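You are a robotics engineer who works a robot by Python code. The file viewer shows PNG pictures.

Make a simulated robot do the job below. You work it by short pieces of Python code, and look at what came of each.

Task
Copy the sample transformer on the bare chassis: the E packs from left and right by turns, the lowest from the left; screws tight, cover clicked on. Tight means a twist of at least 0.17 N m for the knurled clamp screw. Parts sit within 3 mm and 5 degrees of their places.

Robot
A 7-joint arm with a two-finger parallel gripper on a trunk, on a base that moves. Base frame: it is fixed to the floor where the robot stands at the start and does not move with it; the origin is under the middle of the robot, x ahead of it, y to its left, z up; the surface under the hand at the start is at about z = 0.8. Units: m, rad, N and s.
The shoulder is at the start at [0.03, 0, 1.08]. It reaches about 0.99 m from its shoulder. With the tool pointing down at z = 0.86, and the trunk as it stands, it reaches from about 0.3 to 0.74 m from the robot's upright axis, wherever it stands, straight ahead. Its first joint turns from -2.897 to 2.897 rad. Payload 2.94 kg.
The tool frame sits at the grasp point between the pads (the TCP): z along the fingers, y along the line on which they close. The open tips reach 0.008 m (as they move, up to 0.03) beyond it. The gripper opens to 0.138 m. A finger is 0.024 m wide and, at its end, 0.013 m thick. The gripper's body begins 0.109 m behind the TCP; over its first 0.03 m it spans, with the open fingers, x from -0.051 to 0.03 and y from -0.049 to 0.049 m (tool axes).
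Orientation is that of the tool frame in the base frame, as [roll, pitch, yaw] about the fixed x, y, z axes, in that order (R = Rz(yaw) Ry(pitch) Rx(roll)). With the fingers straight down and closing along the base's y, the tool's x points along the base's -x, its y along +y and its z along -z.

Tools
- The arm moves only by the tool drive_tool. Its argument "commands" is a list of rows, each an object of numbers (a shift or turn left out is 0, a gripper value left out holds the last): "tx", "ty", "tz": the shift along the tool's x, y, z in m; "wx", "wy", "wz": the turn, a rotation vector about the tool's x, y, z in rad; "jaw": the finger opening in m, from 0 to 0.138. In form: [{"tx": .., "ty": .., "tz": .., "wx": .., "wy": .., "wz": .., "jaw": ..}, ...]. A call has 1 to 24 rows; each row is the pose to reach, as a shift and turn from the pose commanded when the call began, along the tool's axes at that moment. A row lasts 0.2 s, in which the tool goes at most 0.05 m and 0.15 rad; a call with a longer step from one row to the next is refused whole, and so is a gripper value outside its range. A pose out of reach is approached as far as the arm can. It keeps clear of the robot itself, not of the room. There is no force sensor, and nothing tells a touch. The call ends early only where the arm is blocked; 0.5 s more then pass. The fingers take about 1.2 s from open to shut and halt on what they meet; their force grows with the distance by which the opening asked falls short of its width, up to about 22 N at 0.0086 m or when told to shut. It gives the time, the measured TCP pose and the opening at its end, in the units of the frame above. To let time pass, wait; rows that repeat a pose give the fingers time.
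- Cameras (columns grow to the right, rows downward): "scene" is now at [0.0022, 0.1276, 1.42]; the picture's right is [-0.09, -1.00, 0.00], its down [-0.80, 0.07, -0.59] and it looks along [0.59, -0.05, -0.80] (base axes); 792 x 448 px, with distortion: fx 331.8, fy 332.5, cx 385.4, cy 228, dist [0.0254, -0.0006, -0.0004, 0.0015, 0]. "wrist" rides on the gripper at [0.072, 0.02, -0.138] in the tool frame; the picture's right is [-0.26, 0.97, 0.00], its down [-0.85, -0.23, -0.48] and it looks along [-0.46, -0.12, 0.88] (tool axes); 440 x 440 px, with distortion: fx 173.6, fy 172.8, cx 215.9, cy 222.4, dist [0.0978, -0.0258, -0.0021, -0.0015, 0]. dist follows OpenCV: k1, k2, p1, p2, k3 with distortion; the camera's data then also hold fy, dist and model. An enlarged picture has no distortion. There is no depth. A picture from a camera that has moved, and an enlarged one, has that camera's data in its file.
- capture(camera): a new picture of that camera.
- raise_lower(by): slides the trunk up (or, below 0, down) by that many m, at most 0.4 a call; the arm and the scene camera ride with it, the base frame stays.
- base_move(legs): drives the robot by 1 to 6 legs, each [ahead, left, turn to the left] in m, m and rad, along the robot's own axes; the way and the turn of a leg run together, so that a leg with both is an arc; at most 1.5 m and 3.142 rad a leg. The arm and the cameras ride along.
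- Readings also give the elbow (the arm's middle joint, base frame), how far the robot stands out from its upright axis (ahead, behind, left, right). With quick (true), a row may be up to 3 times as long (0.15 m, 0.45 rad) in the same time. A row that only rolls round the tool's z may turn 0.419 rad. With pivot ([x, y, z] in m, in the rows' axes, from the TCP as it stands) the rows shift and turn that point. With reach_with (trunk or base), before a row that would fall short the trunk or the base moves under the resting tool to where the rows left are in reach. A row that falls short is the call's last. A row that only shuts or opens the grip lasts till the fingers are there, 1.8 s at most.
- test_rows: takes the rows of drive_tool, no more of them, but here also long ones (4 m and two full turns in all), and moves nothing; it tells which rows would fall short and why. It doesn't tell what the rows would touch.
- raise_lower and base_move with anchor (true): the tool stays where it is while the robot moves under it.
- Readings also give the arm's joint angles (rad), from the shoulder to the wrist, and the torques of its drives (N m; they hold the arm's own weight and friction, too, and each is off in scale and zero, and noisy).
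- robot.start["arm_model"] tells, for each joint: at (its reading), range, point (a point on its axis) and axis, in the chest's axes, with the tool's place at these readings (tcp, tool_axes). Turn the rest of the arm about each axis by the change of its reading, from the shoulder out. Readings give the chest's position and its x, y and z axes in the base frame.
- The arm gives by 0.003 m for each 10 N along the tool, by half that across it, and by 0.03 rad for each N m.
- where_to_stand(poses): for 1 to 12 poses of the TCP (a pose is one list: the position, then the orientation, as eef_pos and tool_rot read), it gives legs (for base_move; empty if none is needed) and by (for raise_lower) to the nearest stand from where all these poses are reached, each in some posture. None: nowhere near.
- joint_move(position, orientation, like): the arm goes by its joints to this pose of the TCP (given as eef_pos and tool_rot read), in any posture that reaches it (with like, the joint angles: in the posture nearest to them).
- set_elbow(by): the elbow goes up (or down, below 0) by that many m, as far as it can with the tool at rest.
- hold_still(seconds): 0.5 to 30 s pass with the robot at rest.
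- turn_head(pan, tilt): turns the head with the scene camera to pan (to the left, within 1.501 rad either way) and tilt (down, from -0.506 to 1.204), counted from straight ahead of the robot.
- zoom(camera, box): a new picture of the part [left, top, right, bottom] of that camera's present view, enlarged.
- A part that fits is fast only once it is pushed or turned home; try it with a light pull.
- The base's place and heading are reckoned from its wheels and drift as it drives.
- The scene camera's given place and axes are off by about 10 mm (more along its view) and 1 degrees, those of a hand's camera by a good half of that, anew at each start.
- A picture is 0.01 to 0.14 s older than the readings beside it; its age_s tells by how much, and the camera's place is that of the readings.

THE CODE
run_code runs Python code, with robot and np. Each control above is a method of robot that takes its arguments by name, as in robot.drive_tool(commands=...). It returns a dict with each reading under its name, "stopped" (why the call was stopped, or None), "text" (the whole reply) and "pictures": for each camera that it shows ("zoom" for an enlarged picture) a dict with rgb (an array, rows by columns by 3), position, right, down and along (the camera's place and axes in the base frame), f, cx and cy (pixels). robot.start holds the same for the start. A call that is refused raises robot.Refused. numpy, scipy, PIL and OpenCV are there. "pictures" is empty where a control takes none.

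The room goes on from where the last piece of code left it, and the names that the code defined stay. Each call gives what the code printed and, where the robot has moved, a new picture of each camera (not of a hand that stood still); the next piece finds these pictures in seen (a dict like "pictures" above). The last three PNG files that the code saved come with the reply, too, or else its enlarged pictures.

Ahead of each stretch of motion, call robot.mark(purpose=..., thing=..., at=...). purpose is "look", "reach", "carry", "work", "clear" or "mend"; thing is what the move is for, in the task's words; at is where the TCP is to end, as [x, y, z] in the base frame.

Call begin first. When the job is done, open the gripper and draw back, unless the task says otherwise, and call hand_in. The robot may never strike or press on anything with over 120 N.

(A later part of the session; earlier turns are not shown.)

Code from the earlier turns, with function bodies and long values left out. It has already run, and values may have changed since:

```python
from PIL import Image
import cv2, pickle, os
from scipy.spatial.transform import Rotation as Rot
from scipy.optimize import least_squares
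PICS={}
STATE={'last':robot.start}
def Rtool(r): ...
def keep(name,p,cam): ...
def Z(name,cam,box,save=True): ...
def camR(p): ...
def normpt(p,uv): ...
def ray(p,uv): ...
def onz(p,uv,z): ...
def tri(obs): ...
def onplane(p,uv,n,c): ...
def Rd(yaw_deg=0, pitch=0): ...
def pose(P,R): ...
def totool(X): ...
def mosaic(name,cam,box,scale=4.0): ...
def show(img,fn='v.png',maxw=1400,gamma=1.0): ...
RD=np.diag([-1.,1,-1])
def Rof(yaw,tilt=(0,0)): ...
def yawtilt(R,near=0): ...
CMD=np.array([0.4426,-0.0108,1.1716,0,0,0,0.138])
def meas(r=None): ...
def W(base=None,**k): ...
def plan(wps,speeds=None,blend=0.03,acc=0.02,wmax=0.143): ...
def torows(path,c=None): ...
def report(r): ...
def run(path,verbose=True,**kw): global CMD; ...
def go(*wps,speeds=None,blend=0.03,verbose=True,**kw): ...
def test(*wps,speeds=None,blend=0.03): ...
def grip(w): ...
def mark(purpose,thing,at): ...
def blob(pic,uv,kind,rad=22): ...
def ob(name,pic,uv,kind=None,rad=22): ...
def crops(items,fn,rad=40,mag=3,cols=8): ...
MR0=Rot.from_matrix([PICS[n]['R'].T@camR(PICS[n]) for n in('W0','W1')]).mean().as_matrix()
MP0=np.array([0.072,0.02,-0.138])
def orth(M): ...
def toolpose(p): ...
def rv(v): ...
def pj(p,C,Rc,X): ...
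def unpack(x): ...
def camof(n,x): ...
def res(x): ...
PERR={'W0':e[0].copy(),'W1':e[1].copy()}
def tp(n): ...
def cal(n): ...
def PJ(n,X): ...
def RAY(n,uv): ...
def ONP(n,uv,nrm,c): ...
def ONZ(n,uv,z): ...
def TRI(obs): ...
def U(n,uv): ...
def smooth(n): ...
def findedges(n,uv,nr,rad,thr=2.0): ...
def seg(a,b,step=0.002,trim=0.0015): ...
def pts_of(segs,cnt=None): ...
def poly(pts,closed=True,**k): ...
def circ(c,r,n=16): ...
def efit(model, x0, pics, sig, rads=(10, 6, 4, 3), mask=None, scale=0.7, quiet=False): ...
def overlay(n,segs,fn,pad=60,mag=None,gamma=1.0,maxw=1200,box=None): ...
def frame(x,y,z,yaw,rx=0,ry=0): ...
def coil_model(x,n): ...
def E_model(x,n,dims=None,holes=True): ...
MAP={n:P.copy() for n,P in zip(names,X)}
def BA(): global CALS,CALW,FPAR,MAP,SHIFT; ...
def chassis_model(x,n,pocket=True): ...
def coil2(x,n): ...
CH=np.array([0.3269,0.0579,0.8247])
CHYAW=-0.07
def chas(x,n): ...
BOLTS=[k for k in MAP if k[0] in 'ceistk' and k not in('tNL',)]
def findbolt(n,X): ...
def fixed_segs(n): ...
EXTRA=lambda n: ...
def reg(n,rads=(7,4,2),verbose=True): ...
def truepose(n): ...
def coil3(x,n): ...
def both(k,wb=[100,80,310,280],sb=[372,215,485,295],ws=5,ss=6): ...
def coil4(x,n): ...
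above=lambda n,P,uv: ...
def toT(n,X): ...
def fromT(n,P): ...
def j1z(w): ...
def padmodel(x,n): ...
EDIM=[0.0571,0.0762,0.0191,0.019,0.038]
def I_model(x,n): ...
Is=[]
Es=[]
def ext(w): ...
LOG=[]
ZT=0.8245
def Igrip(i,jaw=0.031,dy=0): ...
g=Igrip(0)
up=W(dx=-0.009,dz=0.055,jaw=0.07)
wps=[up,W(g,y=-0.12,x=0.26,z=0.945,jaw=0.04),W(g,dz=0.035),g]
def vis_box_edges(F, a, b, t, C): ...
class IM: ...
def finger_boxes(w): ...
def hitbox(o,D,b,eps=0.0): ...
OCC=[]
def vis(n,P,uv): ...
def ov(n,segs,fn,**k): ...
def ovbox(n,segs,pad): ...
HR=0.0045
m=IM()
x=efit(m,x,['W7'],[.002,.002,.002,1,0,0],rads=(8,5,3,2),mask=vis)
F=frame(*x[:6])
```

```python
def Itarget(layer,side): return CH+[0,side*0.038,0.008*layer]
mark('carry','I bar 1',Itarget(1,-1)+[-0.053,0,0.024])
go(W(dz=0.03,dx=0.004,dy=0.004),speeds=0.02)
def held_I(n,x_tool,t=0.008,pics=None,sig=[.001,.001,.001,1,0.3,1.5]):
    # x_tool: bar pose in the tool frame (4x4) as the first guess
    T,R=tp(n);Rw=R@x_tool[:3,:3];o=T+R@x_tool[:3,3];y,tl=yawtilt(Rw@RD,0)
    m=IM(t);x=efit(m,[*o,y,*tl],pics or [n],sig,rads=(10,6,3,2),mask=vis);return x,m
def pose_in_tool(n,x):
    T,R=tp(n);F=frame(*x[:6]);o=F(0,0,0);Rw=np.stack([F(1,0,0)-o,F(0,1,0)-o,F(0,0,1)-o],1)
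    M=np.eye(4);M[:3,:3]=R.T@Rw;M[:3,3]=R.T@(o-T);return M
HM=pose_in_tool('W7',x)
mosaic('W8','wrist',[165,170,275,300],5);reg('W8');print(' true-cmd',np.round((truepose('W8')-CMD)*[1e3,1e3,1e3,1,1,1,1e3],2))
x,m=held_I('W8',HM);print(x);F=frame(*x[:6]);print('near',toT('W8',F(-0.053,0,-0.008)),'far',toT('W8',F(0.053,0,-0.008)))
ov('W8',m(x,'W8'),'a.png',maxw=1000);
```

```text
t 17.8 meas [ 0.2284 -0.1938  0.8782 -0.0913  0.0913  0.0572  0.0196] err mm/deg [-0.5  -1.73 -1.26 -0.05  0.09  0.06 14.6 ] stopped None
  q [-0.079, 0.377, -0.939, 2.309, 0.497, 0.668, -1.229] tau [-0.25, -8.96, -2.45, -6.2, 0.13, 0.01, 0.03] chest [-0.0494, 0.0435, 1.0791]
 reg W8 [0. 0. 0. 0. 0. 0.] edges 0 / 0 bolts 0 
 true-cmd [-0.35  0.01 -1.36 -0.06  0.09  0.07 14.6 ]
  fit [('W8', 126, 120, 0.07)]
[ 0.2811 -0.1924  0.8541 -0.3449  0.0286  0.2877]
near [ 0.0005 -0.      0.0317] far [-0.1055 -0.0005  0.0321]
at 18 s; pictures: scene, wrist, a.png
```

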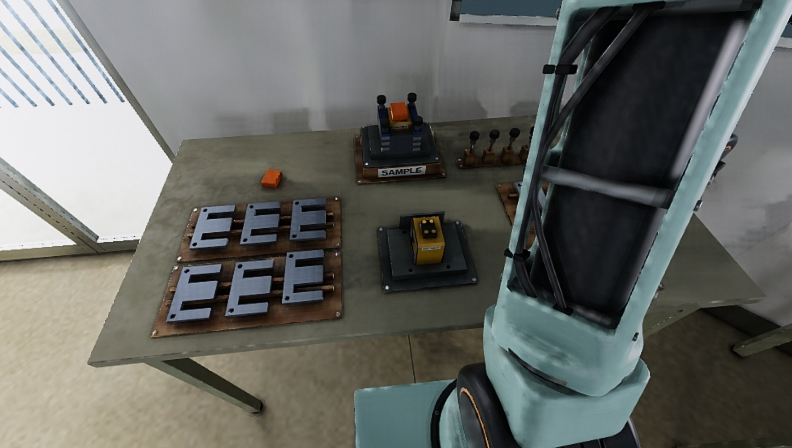

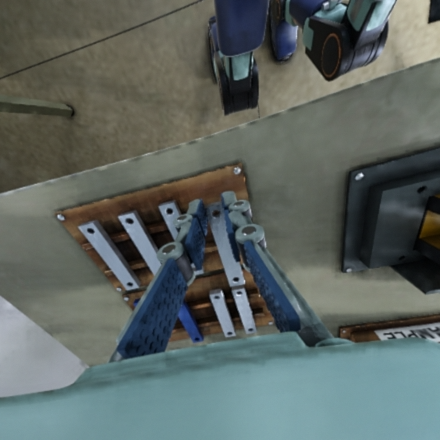

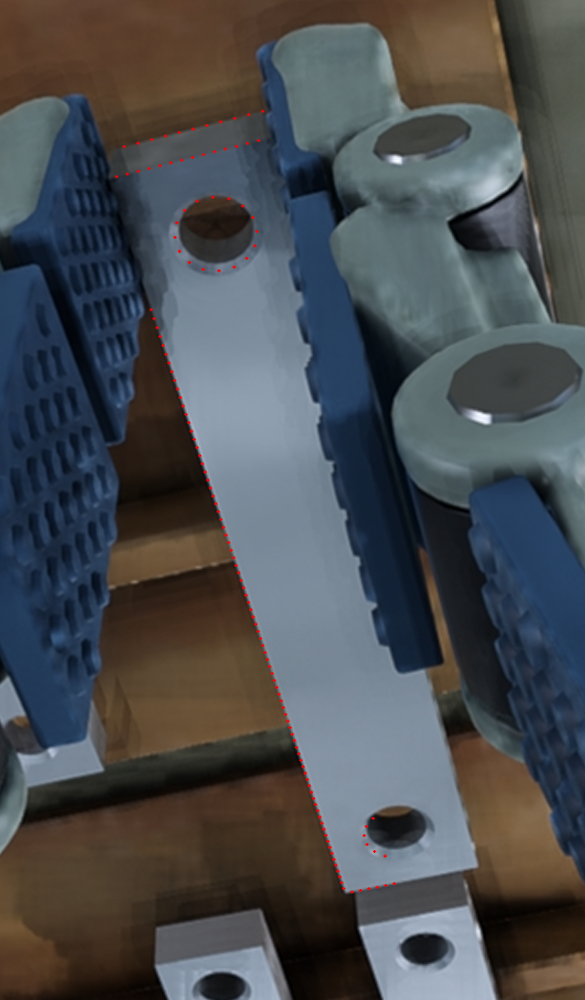

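```python
def finger_boxes(w):
    z1=j1z(w);zt=ext(w);bx=[]
    for sg in(1,-1):
        def yb(a,b): return sorted([sg*(w/2+a),sg*(w/2+b)])
        bx+=[([-0.011,0.011],yb(-0.0002,0.006),[z1+0.003,zt+0.0003]),([-0.0123,0.0123],yb(0.003,0.019),[z1+0.003,zt+0.0003]),([-0.015,0.015],yb(0.0055,0.023),[z1+0.032,z1+0.048]),([-0.015,0.015],yb(0.0055,0.024),[z1-0.009,z1+0.009])]
        for f in np.linspace(0,1,8)[:-1]:
            y=(w/2+0.0147)*(1-f)+0.033*f;z=z1*(1-f)+(FPAR[5]-FPAR[6])*f
            bx.append(([-0.012,0.012],sorted([sg*(y-0.0145),sg*(y+0.009)]),[z-0.011,z-0.002]))
    bx.append(([-0.052,0.031],[-0.05,0.05],[-0.19,-0.108]))
    return bx
for n in [k for k in PICS if k[0]=='W']:
    p=PICS[n];print(n,np.round((p['R'].T@(p['position']-p['tcp'])-MP0)*1e3,2),np.round(Rot.from_matrix(p['R'].T@orth(camR(p))@MR0.T).as_rotvec()*1e3,2))
x,m=held_I('W8',HM);HM=pose_in_tool('W8',x);print(x)
def tool_for(HM,pos,yaw,tilt=(0,0),level=True,near=None):
    # tool state that puts the held part (pose HM in the tool) at pos, yaw; with level False the tool stays upright
    Rw=rv([*np.radians(tilt),0])@rv([0,0,np.radians(yaw)]);R=Rw@HM[:3,:3].T;y,t=yawtilt(R,CMD[3] if near is None else near)
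    if not level: t=np.zeros(2);R=Rof(y)
    return W(p=np.array(pos)-R@HM[:3,3],yaw=y,tx=t[0],ty=t[1])
OCC=[([CH[0]-0.0372,CH[0]+0.0366],[CH[1]-0.028,CH[1]+0.028],[0.8,CH[2]+0.068]),([CH[0]-0.022,CH[0]+0.022],[CH[1]-0.015,CH[1]+0.015],[0.8,CH[2]+0.079]),([CH[0]+0.0575,CH[0]+0.0635],[CH[1]-0.0485,CH[1]+0.0485],[0.8,CH[2]+0.042])]
t1=tool_for(HM,Itarget(1,-1),CHYAW,level=False);print(t1)
hv=W(t1,dx=-0.003,dy=-0.003,dz=0.005)
wps=[W(hv,y=-0.07,dx=-0.004,z=0.885),hv]
test(*wps)
```

```text
W0 [-0.01 -0.08 -1.23] [ 0.32  0.68 -0.39]
W1 [-0.08  0.79  0.49] [-0.32 -0.68  0.39]
W2 [0.54 0.71 0.15] [3.1  2.71 0.26]
W3 [-0.5   0.99 -0.8 ] [-0.49 -1.1  -0.83]
W4 [-0.88  0.48 -1.53] [ 2.73 -0.47 -0.01]
W5 [ 1.05  1.57 -1.26] [-0.24 -1.06  1.77]
W6 [ 0.53  1.31 -1.67] [ 1.75 -2.68  0.04]
W7 [-0.87  1.31 -1.47] [ 0.25 -1.1   0.35]
W8 [-0.32  3.51  0.21] [0.18 0.34 0.36]
  fit [('W8', 140, 132, 0.09)]
[ 0.2811 -0.1924  0.8541 -0.3737  0.0057  0.2872]
[0.2744 0.02   0.8566 0.2022 0.     0.     0.005 ]
7 rows: every row is in reach
at 18 s; pictures: scene, wrist
```

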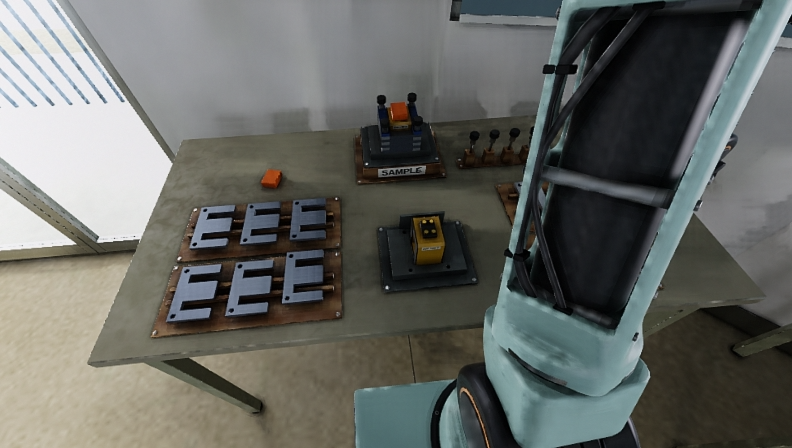

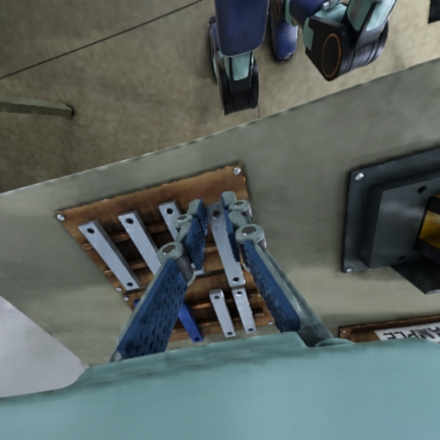

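```python
mark('carry','I bar 1',t1)
go(*wps,speeds=[0.047,0.025],blend=0.05)
def EXTRA(n):
    F=frame(*CH,CHYAW);s=[]
    if LAYERS==0:
        for a in(1,-1):
            for b in(1,-1): s+=circ(F(a*0.0475,b*0.038,0),0.0043)
    return s
LAYERS=0
def reg(n,rads=(8,4,2),verbose=True):
    PERR[n]=np.zeros(6);sg=np.array([0.0007]*3+[0.0012]*3)
    bl=[(k,findbolt(n,MAP[k])) for k in BOLTS];bl=[(k,b) for k,b in bl if b and vis(n,MAP[k][None],b[1][None])[0]]
    P,T,cn=pts_of(fixed_segs(n));y=np.zeros(6)
    for rad in rads:
        uv=PJ(n,P);t=PJ(n,P+T*1e-4)-uv;t/=np.linalg.norm(t,axis=1)[:,None];nr=np.stack([-t[:,1],t[:,0]],1)
        off,ok=findedges(n,uv,nr,rad);tg=uv+off[:,None]*nr;ok&=vis(n,P,uv)
        def rs(y):
            PERR[n]=y*sg;a=((PJ(n,P)-tg)*nr).sum(1)[ok]
            b=np.concatenate([(PJ(n,MAP[k])[0]-q[1])/(0.4+0.04*q[2]) for k,q in bl]) if bl else np.zeros(0)
            return a,b
        def ff(y):
            a,b=rs(y);c=max(0.7,rad/4)
            return np.concatenate([np.sign(a)*np.sqrt(np.log1p((a/c)**2))*0.35,np.sign(b)*np.sqrt(np.log1p(b**2)),y])
        y=least_squares(ff,y).x;a,b=rs(y)
    if verbose: print(' reg',n,np.round(PERR[n]*1e3,2),'edges',int((np.abs(a)<1).sum()),'/',len(a),'bolts',len(bl),np.round(np.median(np.abs(b)),2) if bl else '')
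both('9',wb=[130,150,370,320])
x,m=held_I('W9',HM,pics=['W9','S9']);print(x,'off',np.round((x[:3]-Itarget(1,-1))*1e3,2))
ov('W9',m(x,'W9')+fixed_segs('W9'),'a.png',gamma=0.7);ov('S9',m(x,'S9')+fixed_segs('S9'),'b.png',gamma=0.7);
```

```text
t 19.9 meas [ 0.2685  0.0142  0.8612 -0.0913  0.0913  0.0572  0.0196] err mm/deg [-2.86 -2.75 -0.39 -0.29  0.09  0.06 14.6 ] stopped None
  q [-0.791, 0.291, -0.958, 2.484, 0.478, 0.539, -0.564] tau [-0.38, -7.83, -1.47, -5.6, 0.16, 0.11, 0.03] chest [-0.0498, 0.0442, 1.0784]
 reg W9 [-0.49  0.57  0.19 -0.02 -0.04  0.1 ] edges 127 / 141 bolts 3 0.32
 true-cmd [-3.32 -1.67  0.13 -0.33  0.07  0.08 14.6 ]
 reg S9 [-0.07 -0.39  0.09 -0.55 -0.13 -0.24] edges 108 / 127 bolts 2 1.49
  fit [('W9', 138, 129, 0.05), ('S9', 1, 1, 0.36)]
[ 0.3207  0.0149  0.8375 -0.3416  0.0564  0.2185] off [-6.24 -5.01  4.82]
at 20 s; pictures: scene, wrist, a.png, b.png
```

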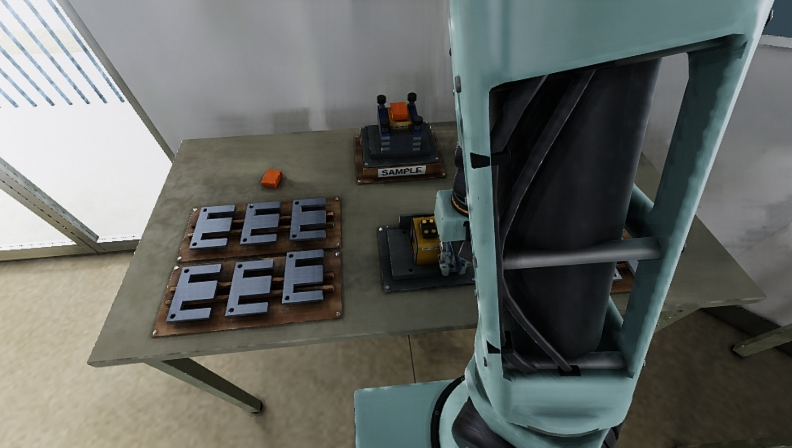

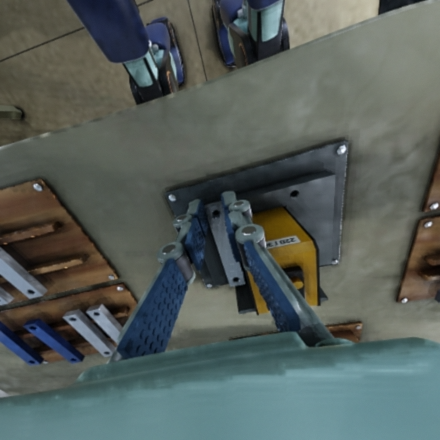

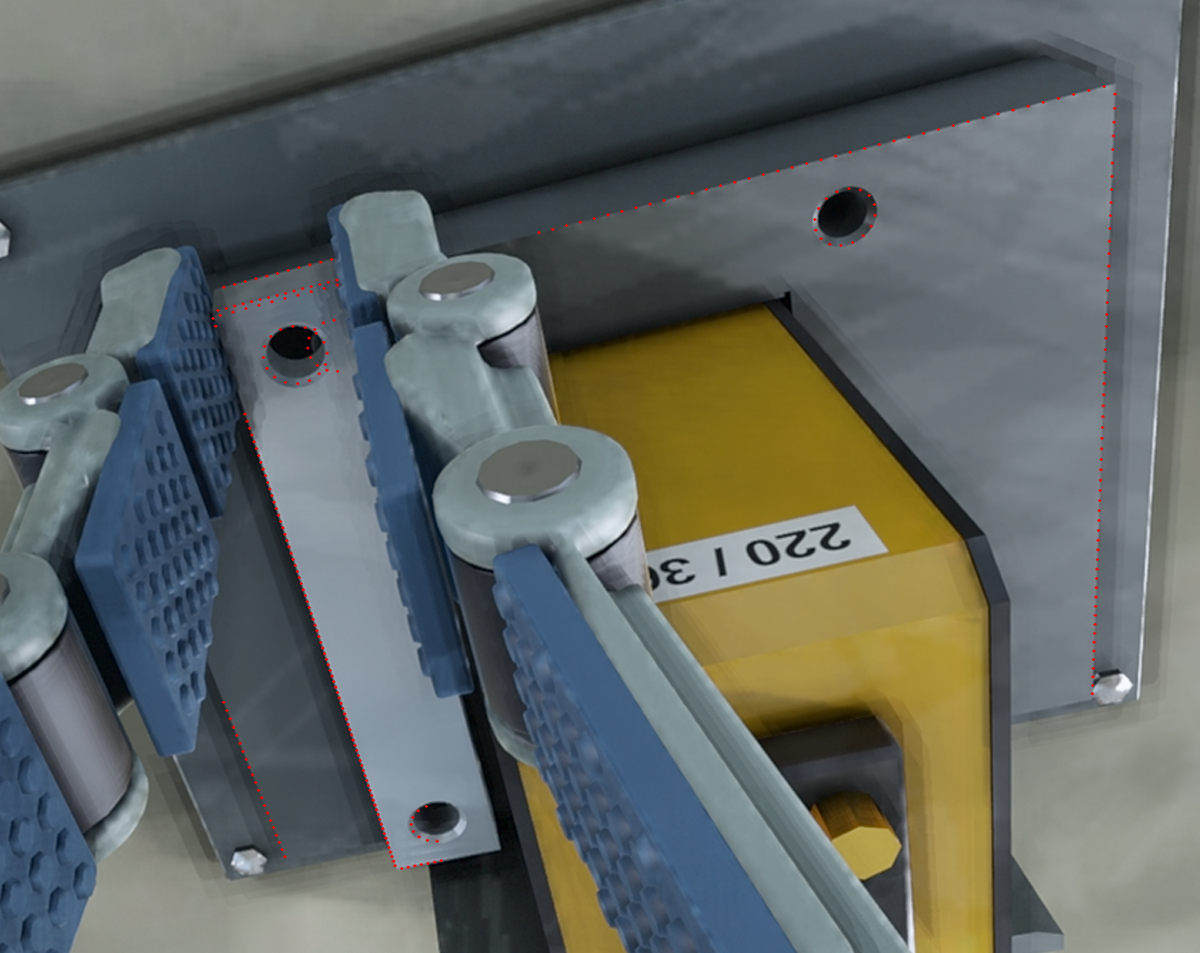

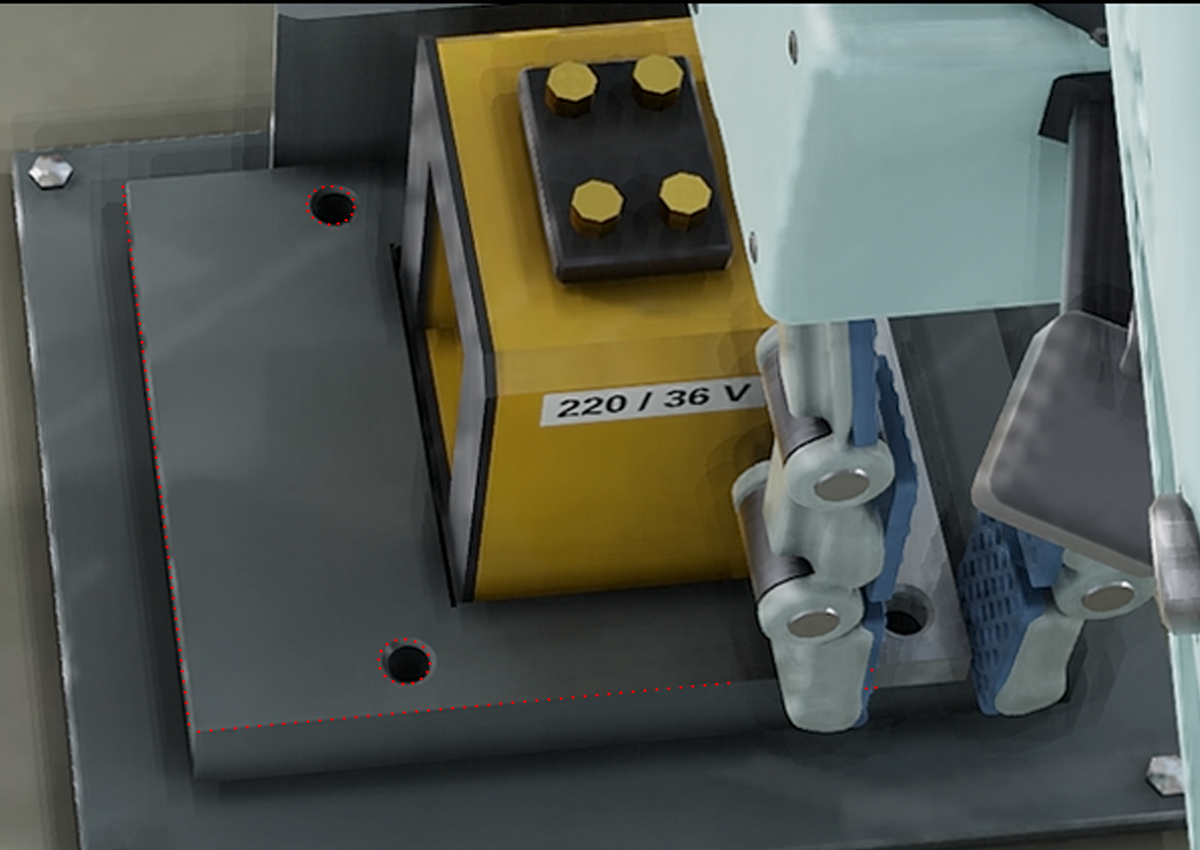

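```python
for n in('S3','S4','S5','S9'): print(n,PICS[n]['position'],PICS[n]['along'],np.round(PERR[n]*1e3,2))
def vis(n,P,uv):
    C=cal(n)[0];ok=np.ones(len(P),bool);wn='W'+n[1:] if ('W'+n[1:]) in PICS and n[0]=='S' else n
    if PICS[wn]['cam']=='wrist': T,R=tp(wn)
    else: T,R=PICS[n]['tcp'],PICS[n]['R']
    o=R.T@(C-T);D=(P-C)@R
    bx=finger_boxes(PICS[n]['jaw'])
    if n[0]=='S': bx+=[([0.06,0.092],[0.005,0.035],[-0.16,-0.128]),([-0.04,0.04],[-0.04,0.04],[-0.33,-0.19])]
    for b in bx: ok&=~hitbox(o,D,b)
    for b in OCC: ok&=~hitbox(C,P-C,b,0.002)
    img=PICS[n]['rgb'];u=np.clip(uv[:,0].round().astype(int),0,img.shape[1]-1);v=np.clip(uv[:,1].round().astype(int),0,img.shape[0]-1)
    if 'valid' not in PICS[n]: PICS[n]['valid']=cv2.erode(cv2.morphologyEx((img.sum(2)>0).astype(np.uint8),cv2.MORPH_CLOSE,np.ones((3,3))),np.ones((15,15)))>0
    return ok&PICS[n]['valid'][v,u]
x,m=held_I('W9',HM,pics=['W9','S9']);print(x,'off',np.round((x[:3]-Itarget(1,-1))*1e3,2))
overlay('S9',m(x,'S9'),'b.png',gamma=0.7);
print(STATE['last']['text'])
```

```text
S3 [-0.0461  0.1715  1.4196] [ 0.5907 -0.0532 -0.8052] [ 0.22  0.23 -0.03 -0.21  0.06 -0.08]
S4 [-0.0462  0.1716  1.4197] [ 0.5906 -0.0531 -0.8052] [-0.09  0.08  0.08  0.04 -0.24  0.04]
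S5 [-0.0463  0.1715  1.4197] [ 0.5907 -0.0531 -0.8051] [-0.06  0.08  0.08  0.11 -0.15 -0.12]
S9 [-0.0469  0.1715  1.4192] [ 0.5911 -0.0531 -0.8048] [-0.07 -0.39  0.09 -0.55 -0.13 -0.24]
  fit [('W9', 130, 122, 0.05), ('S9', 31, 28, 0.21)]
[ 0.3207  0.0149  0.8375 -0.322   0.0058  0.1946] off [-6.21 -5.02  4.76]
time: 19.9
eef_pos: [0.2685, 0.0142, 0.8612]
tool_rot: [3.14, -0.001, 3.14]
gripper_width: 0.0196
joint angles: [-0.791, 0.291, -0.958, 2.484, 0.478, 0.539, -0.564]
joint torques: [-0.38, -7.83, -1.47, -5.6, 0.16, 0.11, 0.03]
elbow: [0.0874, 0.1139, 1.4171]
joints allow a turn about the tool's z of: [4.363, -2.793]
trunk travel left (down, up): [-0.3, 0.154]
robot x, y, heading: [-0.0504, 0.0449, -0.001]
stands out: [0.371, 0.283, 0.283, 0.283]
chest position: [-0.0498, 0.0442, 1.0784]
chest axes: [[1.0, -0.0003, 0.0], [0.0003, 1.0, 0.0], [0.0, 0.0, 1.0]]
head pan, tilt: [-0.089, 0.935]
at 20 s; pictures: b.png
```

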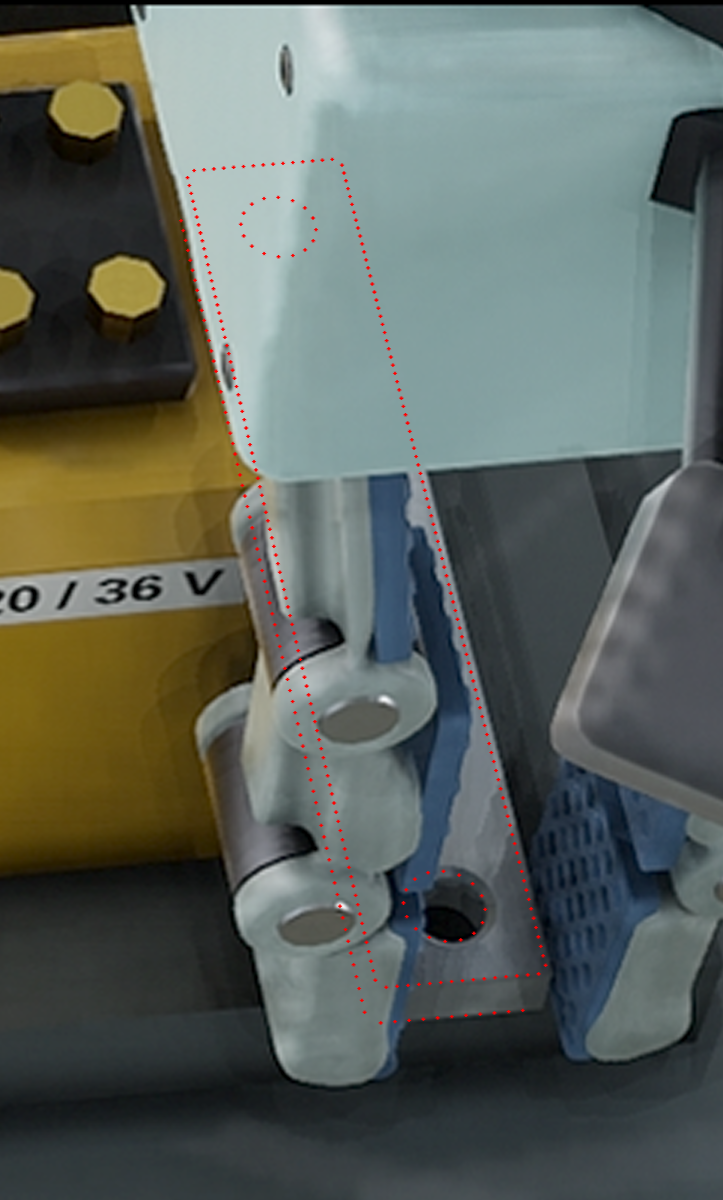

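```python
HM=pose_in_tool('W9',x)
t1=tool_for(HM,Itarget(1,-1),CHYAW,level=False);d=t1-truepose('W9');d[4:]=0;print(d)
go(W(CMD+d,dz=0.0015),CMD+d,speeds=0.005,blend=0.001)
both('10',wb=[130,150,370,320])
x,m=held_I('W10',HM,pics=['W10','S10']);print(x,'off',np.round((x[:3]-Itarget(1,-1))*1e3,2))
ov('W10',m(x,'W10')+fixed_segs('W10'),'a.png',gamma=0.7);
```

```text
[ 0.0062  0.0048 -0.0048  0.2521  0.      0.      0.    ]
t 20.8 meas [ 0.2753  0.0204  0.8557  0.2632 -0.0342  0.0571  0.0196] err mm/deg [-2.24 -1.37 -1.06 -0.19 -0.03  0.06 14.6 ] stopped None
  q [-0.771, 0.321, -0.92, 2.466, 0.511, 0.538, -0.578] tau [-1.19, -8.49, -1.64, -6.38, 0.27, -0.31, 0.0] chest [-0.0502, 0.0441, 1.0784]
 reg W10 [-0.59  0.69  0.47  0.27 -0.11 -0.36] edges 127 / 143 bolts 3 0.15
 true-cmd [-2.75 -0.75  0.22 -0.23 -0.05  0.08 14.6 ]
 reg S10 [-0.04 -0.44  0.05 -0.72 -0.11 -0.2 ] edges 113 / 141 bolts 2 1.4
  fit [('W10', 125, 119, 0.05), ('S10', 28, 23, 0.25)]
[ 0.3274  0.0208  0.8328 -0.0155 -0.3137  0.0257] off [0.53 0.93 0.13]
at 21 s; pictures: scene, wrist, a.png
```

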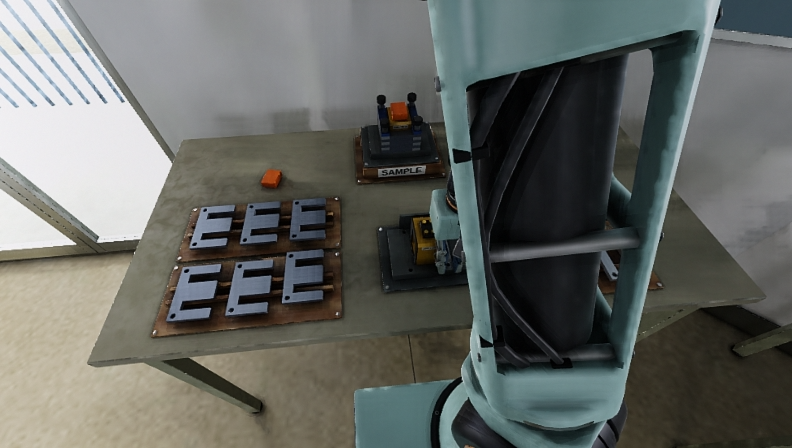

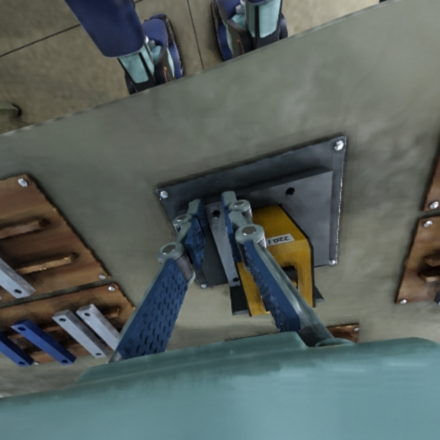

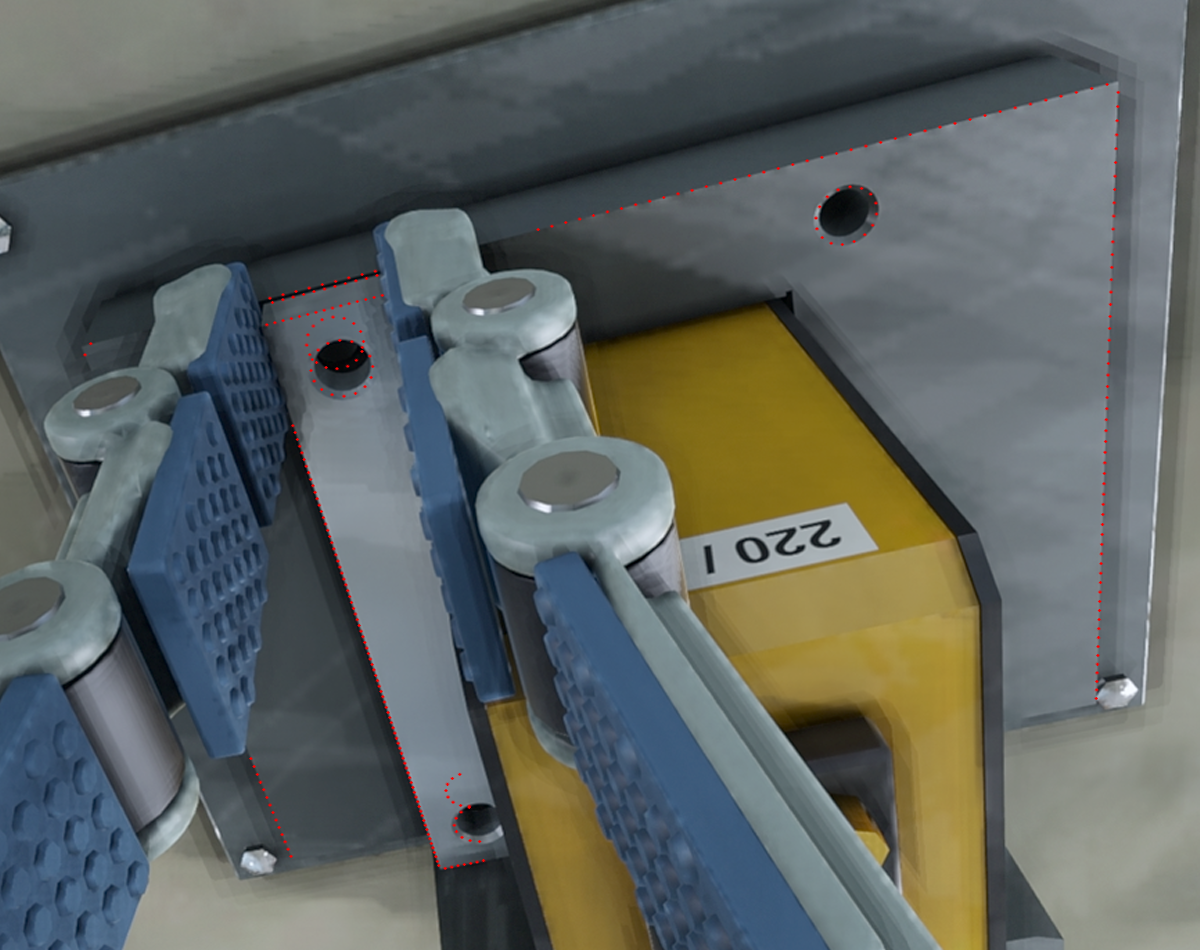

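```python
LOG.append(('I1',CMD.copy(),truepose('W10')))
DE=0.010
def Egrip(i,jaw=0.126,tip=0.0015,xe=None):
    xe=Es[i] if xe is None else xe
    F=frame(*xe[:4]);p=F(0,-DE,0);return W(p=[p[0],p[1],ZT-0.008+tip+ext(0.1145)],yaw=-90+xe[3],tx=0,ty=0,jaw=jaw)
CMD[:3]+=[-0.0012,-0.0004,-0.0004]   # mean offset of the tracked command
g=Egrip(3)
up=W(dx=-0.004,dz=0.03,jaw=0.028)
wps=[up,W(up,x=0.272,y=0.15,z=0.93,yaw=-15,jaw=0.05),W(g,dz=0.05),g]
test(*wps)
mark('clear','I bar 1',up)
grip(0.028)
mark('reach','E pack 1',g)
go(*wps,speeds=[0.02,0.047,0.047,0.018],blend=[0.012,0.05,0.025])
mosaic('W11','wrist',[40,120,400,330],4);reg('W11');print(' true-cmd',np.round((truepose('W11')-CMD)*[1e3,1e3,1e3,1,1,1,1e3],2))
show('W11','a.png')
```

```text
16 rows: every row is in reach
t 21.4 meas [ 0.2768  0.0204  0.8559  0.2632 -0.0342  0.0571  0.0276] err mm/deg [ 0.46 -0.97 -0.46 -0.19 -0.03  0.06 -0.4 ] stopped None
  q [-0.77, 0.323, -0.918, 2.463, 0.513, 0.539, -0.578] tau [-0.15, -7.16, -1.53, -5.42, 0.15, 0.08, 0.01] chest [-0.0498, 0.0443, 1.0784]
t 25.1 meas [  0.2914   0.3369   0.8343 -89.9881  -0.1719  -0.1486   0.1263] err mm/deg [ 0.16 -1.92 -2.03  0.03 -0.17 -0.15  0.3 ] stopped None
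  q [-1.555, 0.784, -1.009, 2.044, 0.911, 0.852, 1.576] tau [-0.62, -14.07, -5.72, -4.72, 0.17, -0.03, 0.01] chest [-0.0498, 0.0441, 1.0783]
 reg W11 [-0.75 -0.33  0.34 -0.12 -0.01 -0.37] edges 0 / 0 bolts 3 0.21
 true-cmd [-0.24 -1.7  -0.72  0.02 -0.21 -0.08  0.3 ]
at 25 s; pictures: scene, wrist, a.png
```

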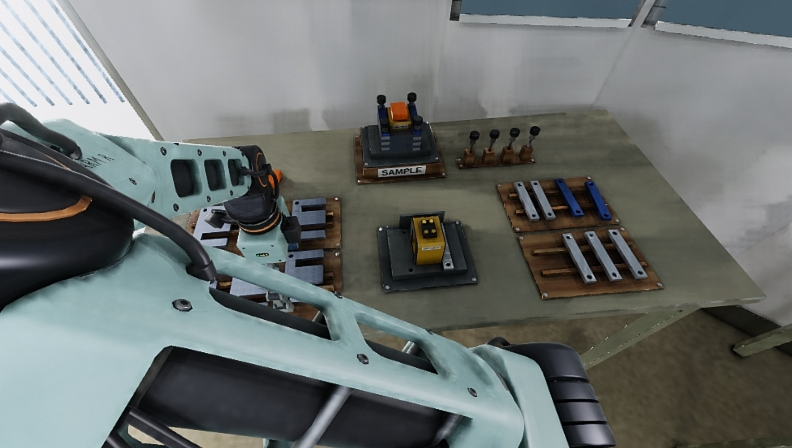

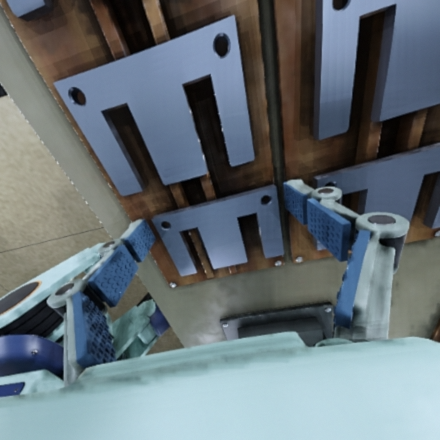

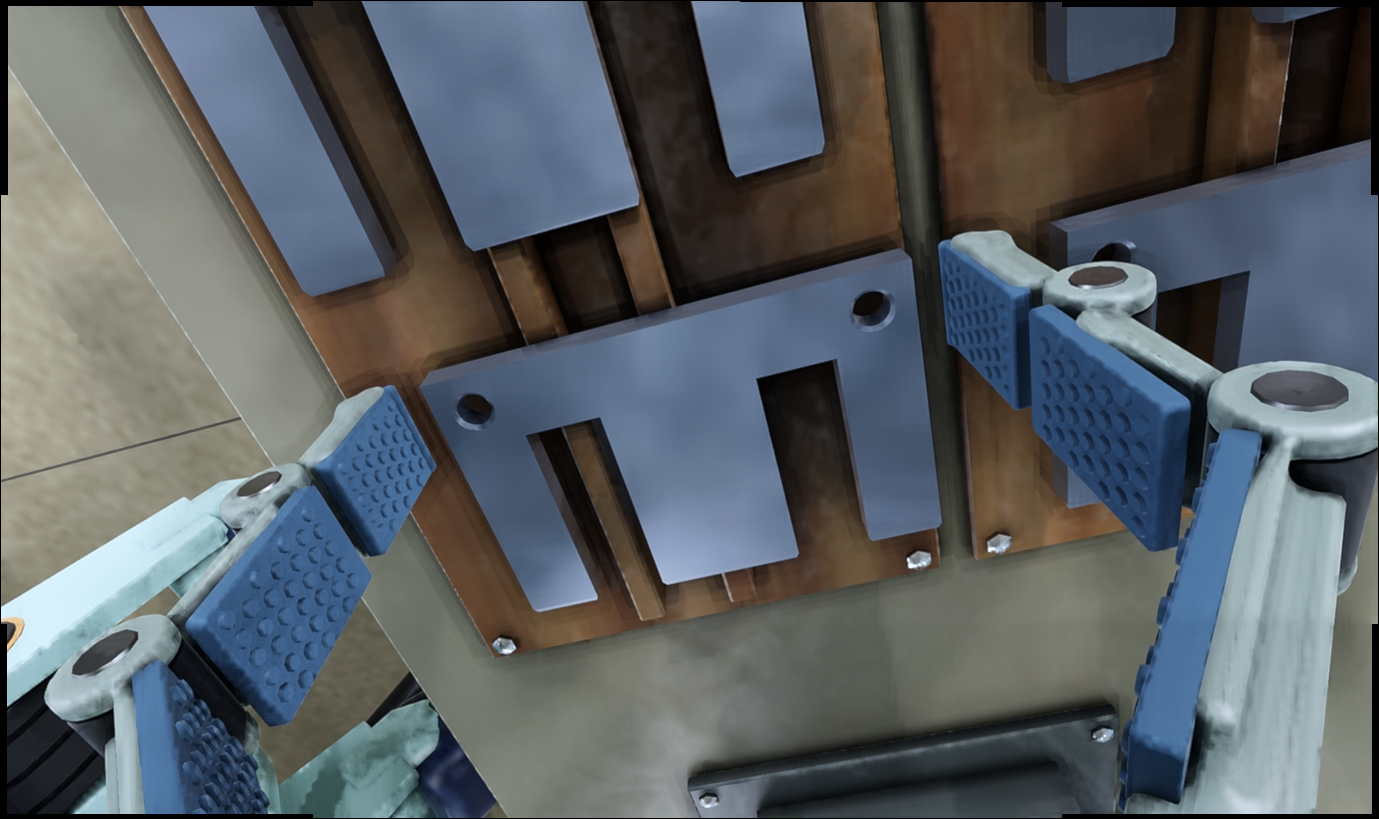

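```python
class EM:
    def __init__(s,holes=True): s.cache={};s.holes=holes
    def __call__(s,x,n):
        F=frame(*x[:6]);Lx,Wy,sp,cl,ol,hr=x[6:12] if len(x)>6 else EDIM;c=0.0025;t=0.008
        if n not in s.cache:
            C=cal(n)[0];o=F(0,0,0);N=F(0,1,0)-o;s.cache[n]=(C-o)@N/np.linalg.norm(C-o)>0.15
        k=dict(step=0.0015,trim=0.001)
        out=[seg(F(-Lx,0,0),F(Lx,0,0),**k)]
        if s.cache[n]: out+=[seg(F(-Lx,0,-t),F(Lx,0,-t),**k)]
        for g in(1,-1):
            out+=[seg(F(g*Lx,0,0),F(g*Lx,-Wy+c,0),**k),seg(F(g*(Lx-c/2),-Wy,0),F(g*(ol+c/2),-Wy,0),**k),seg(F(g*ol,-Wy+c,0),F(g*ol,-sp,0),**k),seg(F(g*ol,-sp,0),F(g*cl,-sp,0),**k),seg(F(g*cl,-sp,0),F(g*cl,-Wy+c,0),**k)]
            if s.holes: out+=circ(F(g*0.0475,-0.0095,0),hr)
        out+=[seg(F(-cl+c/2,-Wy,0),F(cl-c/2,-Wy,0),**k)]
        return out
m=EM();x=efit(m,[*Es[3],0.057,0.076,0.019,0.019,0.038,0.0047],['W11'],[.002,.002,.002,1,0,0,0,.001,.001,.001,.001,.0005],rads=(8,5,3,2),mask=vis);print(x,x[:6]-Es[3])
F=frame(*x[:6]);print('grip pt (bottom) in tool',toT('W11',F(0,-DE,-0.008)),'tip ext',ext(0.1145))
ov('W11',m(x,'W11'),'a.png',maxw=1100);
mosaic('S11','scene',[372,205,485,295],6);reg('S11')
mi=IM();xi=efit(mi,[*Itarget(1,-1),0,0,0],['S11'],[.002,.002,0,1,0,0],rads=(5,3,2),mask=vis);print(np.round((xi[:3]-Itarget(1,-1))*1e3,2),xi[3])
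ov('S11',mi(xi,'S11')+fixed_segs('S11'),'b.png',gamma=0.7);
```

```text
fit [('W11', 476, 460, 0.1)]
[0.2911 0.3491 0.8252 0.0397 0.     0.     0.057  0.075  0.0192 0.0191 0.0379 0.0038] [-0.0001  0.0003  0.0006  0.0575  0.      0.    ]
grip pt (bottom) in tool [0.0021 0.0001 0.0184] tip ext 0.018332150138361404
 reg S11 [-0.12  0.06  0.12 -0.05 -0.11  0.07] edges 194 / 224 bolts 4 0.18
  fit [('S11', 167, 158, 0.05)]
[0.57 0.99 0.  ] -0.0778635343557348
at 25 s; pictures: a.png, b.png
```

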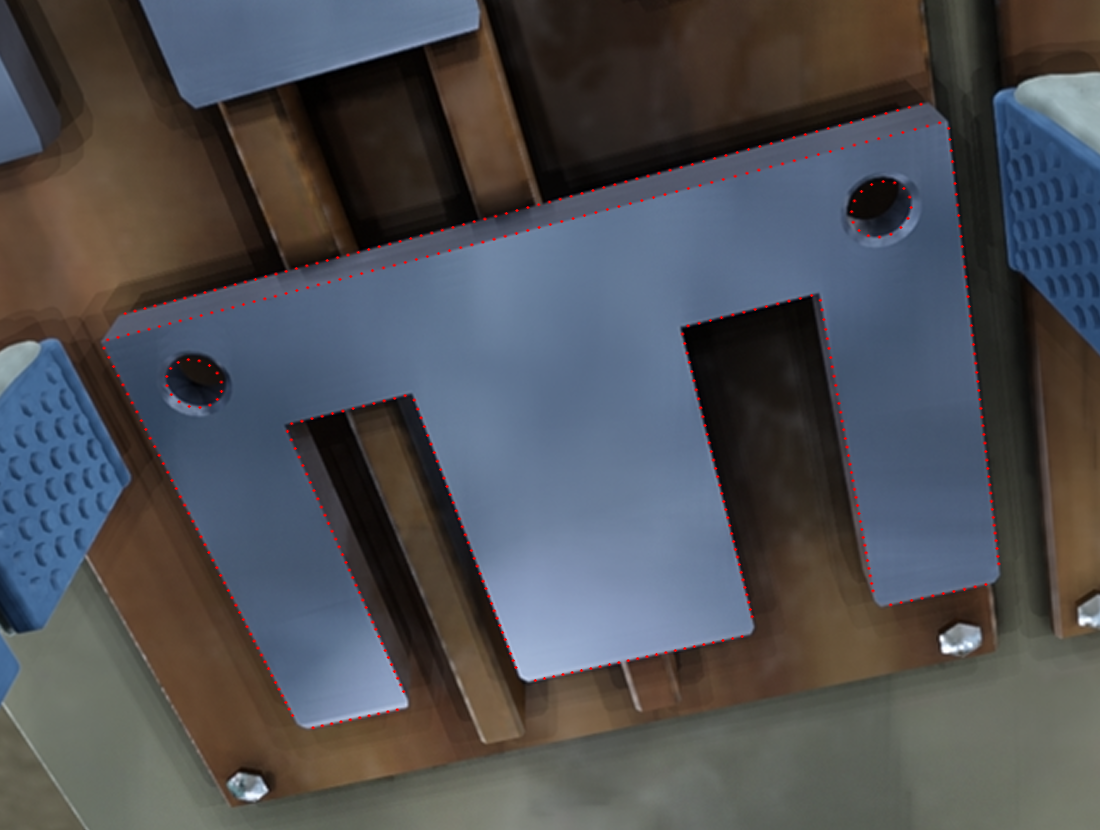

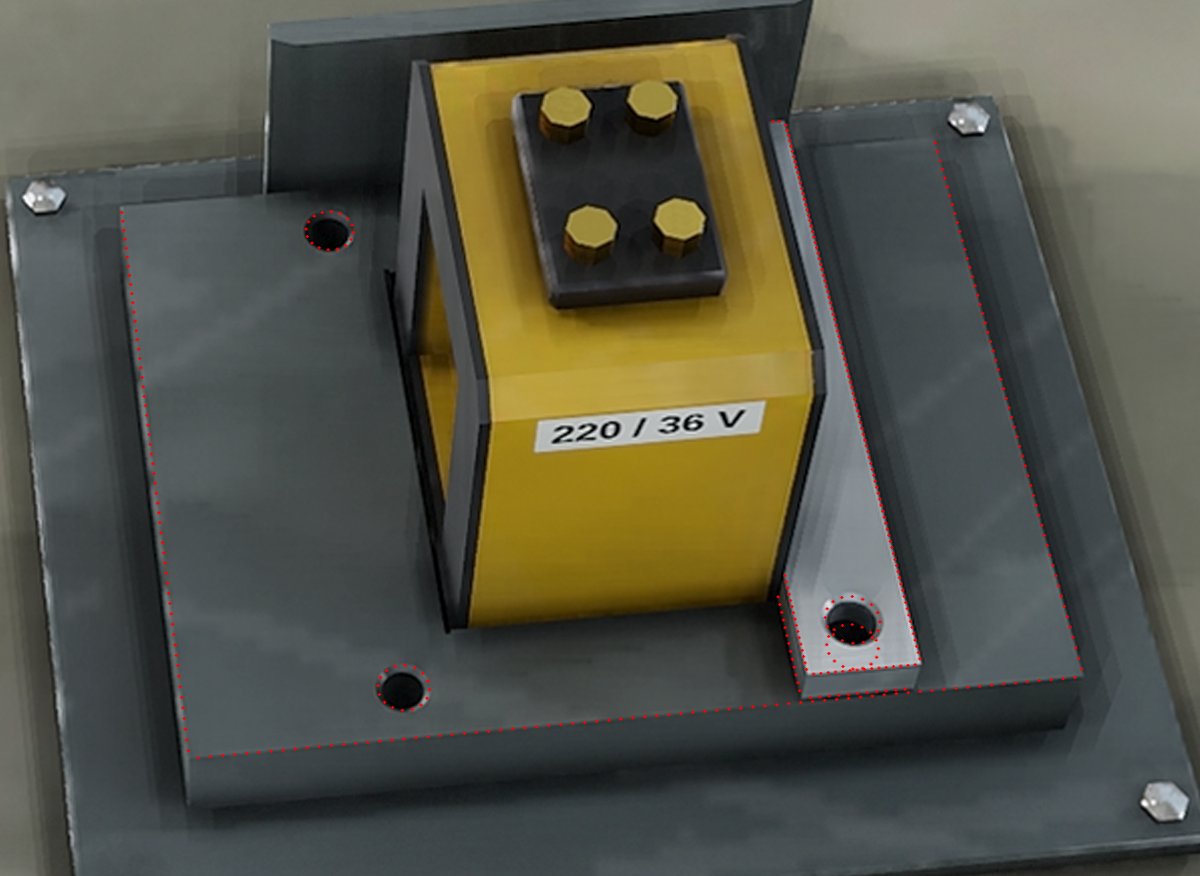

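```python
EDIM=[0.057,0.075,0.0191,0.0191,0.038,0.0048];HR=0.0047
xE=x[:6].copy()
go(W(dy=0.002,dz=0.0017,jaw=0.121))
grip(0.095)
mosaic('W12','wrist',[130,165,310,295],4);reg('W12');print(' true-cmd',np.round((truepose('W12')-CMD)*[1e3,1e3,1e3,1,1,1,1e3],2))
m=EM();x=efit(m,xE,['W12'],[.002,.002,.002,1,0.5,0.5],rads=(8,5,3,2),mask=vis);print(x,x[:6]-Es[3])
F=frame(*x[:6]);print('grip pt (bottom) in tool',toT('W12',F(0,-DE,-0.008)),'tip',toT('W12',F(0,-0.075,-0.008)),'tip ext',ext(0.1145))
HM=pose_in_tool('W12',x)
ov('W12',m(x,'W12'),'a.png',maxw=1100);
```

```text
t 25.7 meas [  0.2926   0.3401   0.8383 -89.9881  -0.1719  -0.1486   0.1211] err mm/deg [ 1.36 -0.72  0.27  0.03 -0.17 -0.15  0.1 ] stopped None
  q [-1.559, 0.784, -1.012, 2.037, 0.906, 0.859, 1.587] tau [-0.34, -13.94, -5.41, -4.99, 0.09, -0.02, 0.02] chest [-0.0498, 0.0442, 1.0783]
t 26.3 meas [  0.2925   0.3402   0.8383 -89.9883  -0.1719  -0.034    0.1142] err mm/deg [ 1.26 -0.62  0.27  0.03 -0.17 -0.03 19.2 ] stopped None
  q [-1.559, 0.784, -1.012, 2.035, 0.906, 0.86, 1.587] tau [-0.17, -13.99, -5.57, -5.11, 0.06, 0.04, 0.03] chest [-0.0499, 0.0442, 1.0783]
 reg W12 [-1.   -0.51  0.23 -0.11 -0.07 -0.54] edges 0 / 0 bolts 3 0.27
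 true-cmd [-0.07 -0.47 -0.03  0.02 -0.21 -0.01 19.2 ]
  fit [('W12', 452, 427, 0.16)]
[ 0.2912  0.3493  0.8254  0.0004  0.0732 -0.0028] [-0.0001  0.0005  0.0008  0.0182  0.0732 -0.0028]
grip pt (bottom) in tool [-0.001  -0.      0.0206] tip [-0.066 -0.     0.021] tip ext 0.018332150138361404
at 26 s; pictures: scene, wrist, a.png
```

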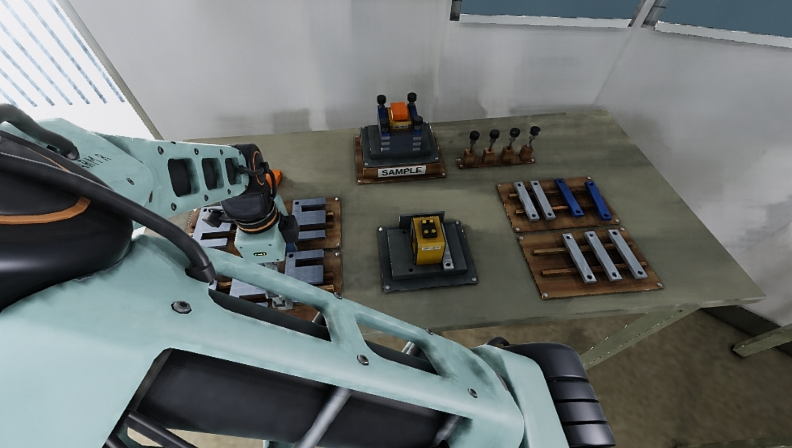

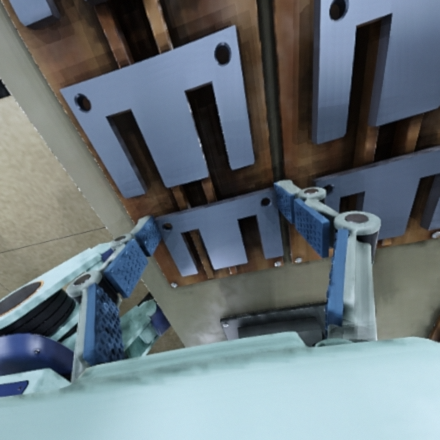

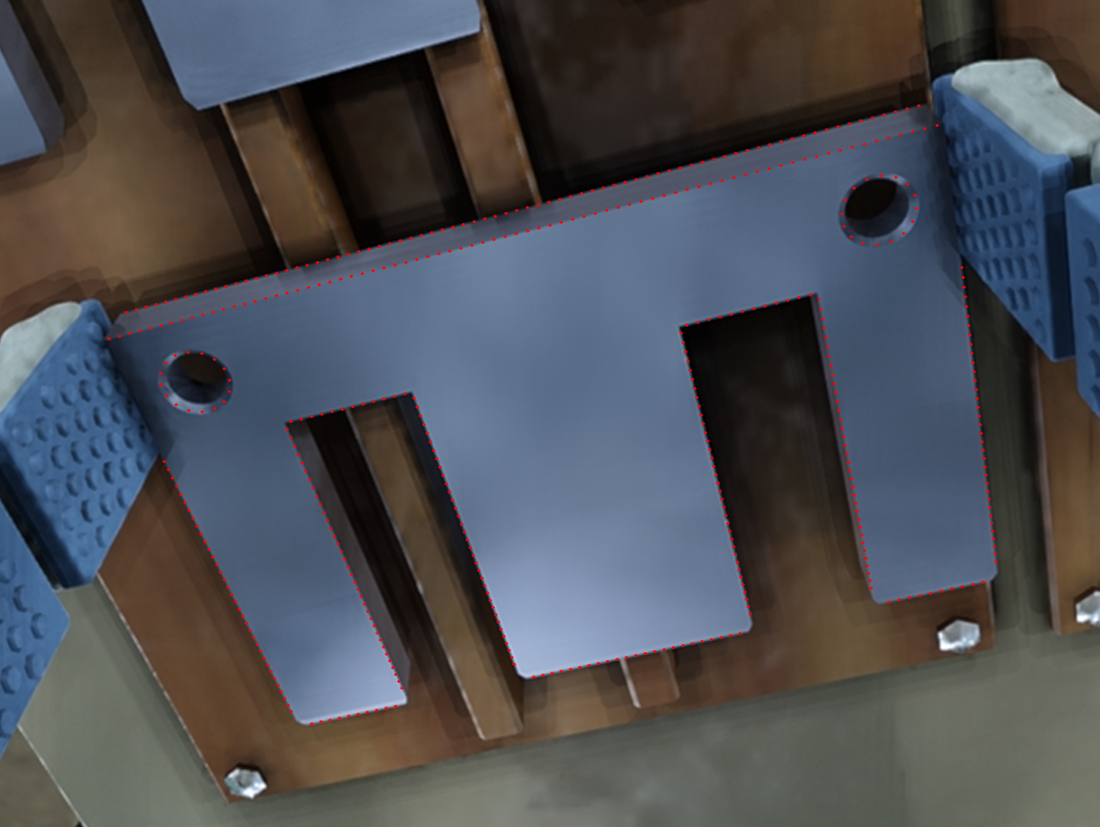

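```python
def Etarget(layer,side,b=0.0475): return CH+[0,side*b,0.008*layer]
def Eyaw(side): return CHYAW+(0 if side>0 else 180)
def held_E(n,HM,pics=None,sig=[.001,.001,.001,1,1.5,0.5],near=0):
    T,R=tp(n);Rw=R@HM[:3,:3];o=T+R@HM[:3,3];y,tl=yawtilt(Rw@RD,near)
    m=EM();x=efit(m,[*o,y,*tl],pics or [n],sig,rads=(10,6,3,2),mask=vis);return x,m
t=tool_for(HM,Etarget(1,1,0.130),Eyaw(1),level=False);hv=W(t,dz=0.007);print(hv)
mark('carry','E pack 1',tool_for(HM,Etarget(1,1,0.073),Eyaw(1),level=False))
wps=[W(dz=0.028),W(hv,dy=0.03,dz=0.018),hv];test(*wps)
go(*wps,speeds=[0.02,0.04,0.02],blend=[0.015,0.025])
both('13',wb=[120,165,340,345],ws=4.5,sb=[345,205,485,295])
x,m=held_E('W13',HM,pics=['W13']);print(x,'off',np.round((x[:3]-Etarget(1,1))*1e3,2))
F=frame(*x[:6]);print('grip pt (bottom) in tool',toT('W13',F(0,-DE,-0.008)),'tip',toT('W13',F(0,-0.075,-0.008)))
ov('W13',m(x,'W13')+fixed_segs('W13'),'a.png',gamma=0.7);ov('S13',m(x,'S13')+fixed_segs('S13'),'b.png',gamma=0.7);
```

```text
[  0.3269   0.1789   0.8523 -90.0657   0.       0.       0.095 ]
7 rows: every row is in reach
t 28.4 meas [  0.328    0.1784   0.8516 -89.931    0.      -0.0233   0.1142] err mm/deg [ 1.1  -0.52 -0.69  0.13  0.   -0.02 19.2 ] stopped None
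  q [-1.276, 0.646, -1.077, 2.229, 0.859, 0.775, 1.176] tau [-0.42, -11.56, -5.11, -5.96, 0.01, 0.09, 0.09] chest [-0.0489, 0.0443, 1.0799]
 reg W13 [-0.67 -0.7   0.44 -0.08  0.07 -0.25] edges 64 / 79 bolts 0 
 true-cmd [ 0.35 -0.14  0.51  0.06 -0.02 -0.01 19.2 ]
 reg S13 [ 0.01 -0.07  0.07 -0.18 -0.1   0.02] edges 78 / 93 bolts 2 0.03
  fit [('W13', 439, 411, 0.14)]
[ 0.3272  0.1877  0.8401  0.0061  0.1652 -0.0427] off [ 0.33 82.3   7.37]
grip pt (bottom) in tool [-0.001  -0.      0.0208] tip [-0.066 -0.     0.021]
at 28 s; pictures: scene, wrist, a.png, b.png
```

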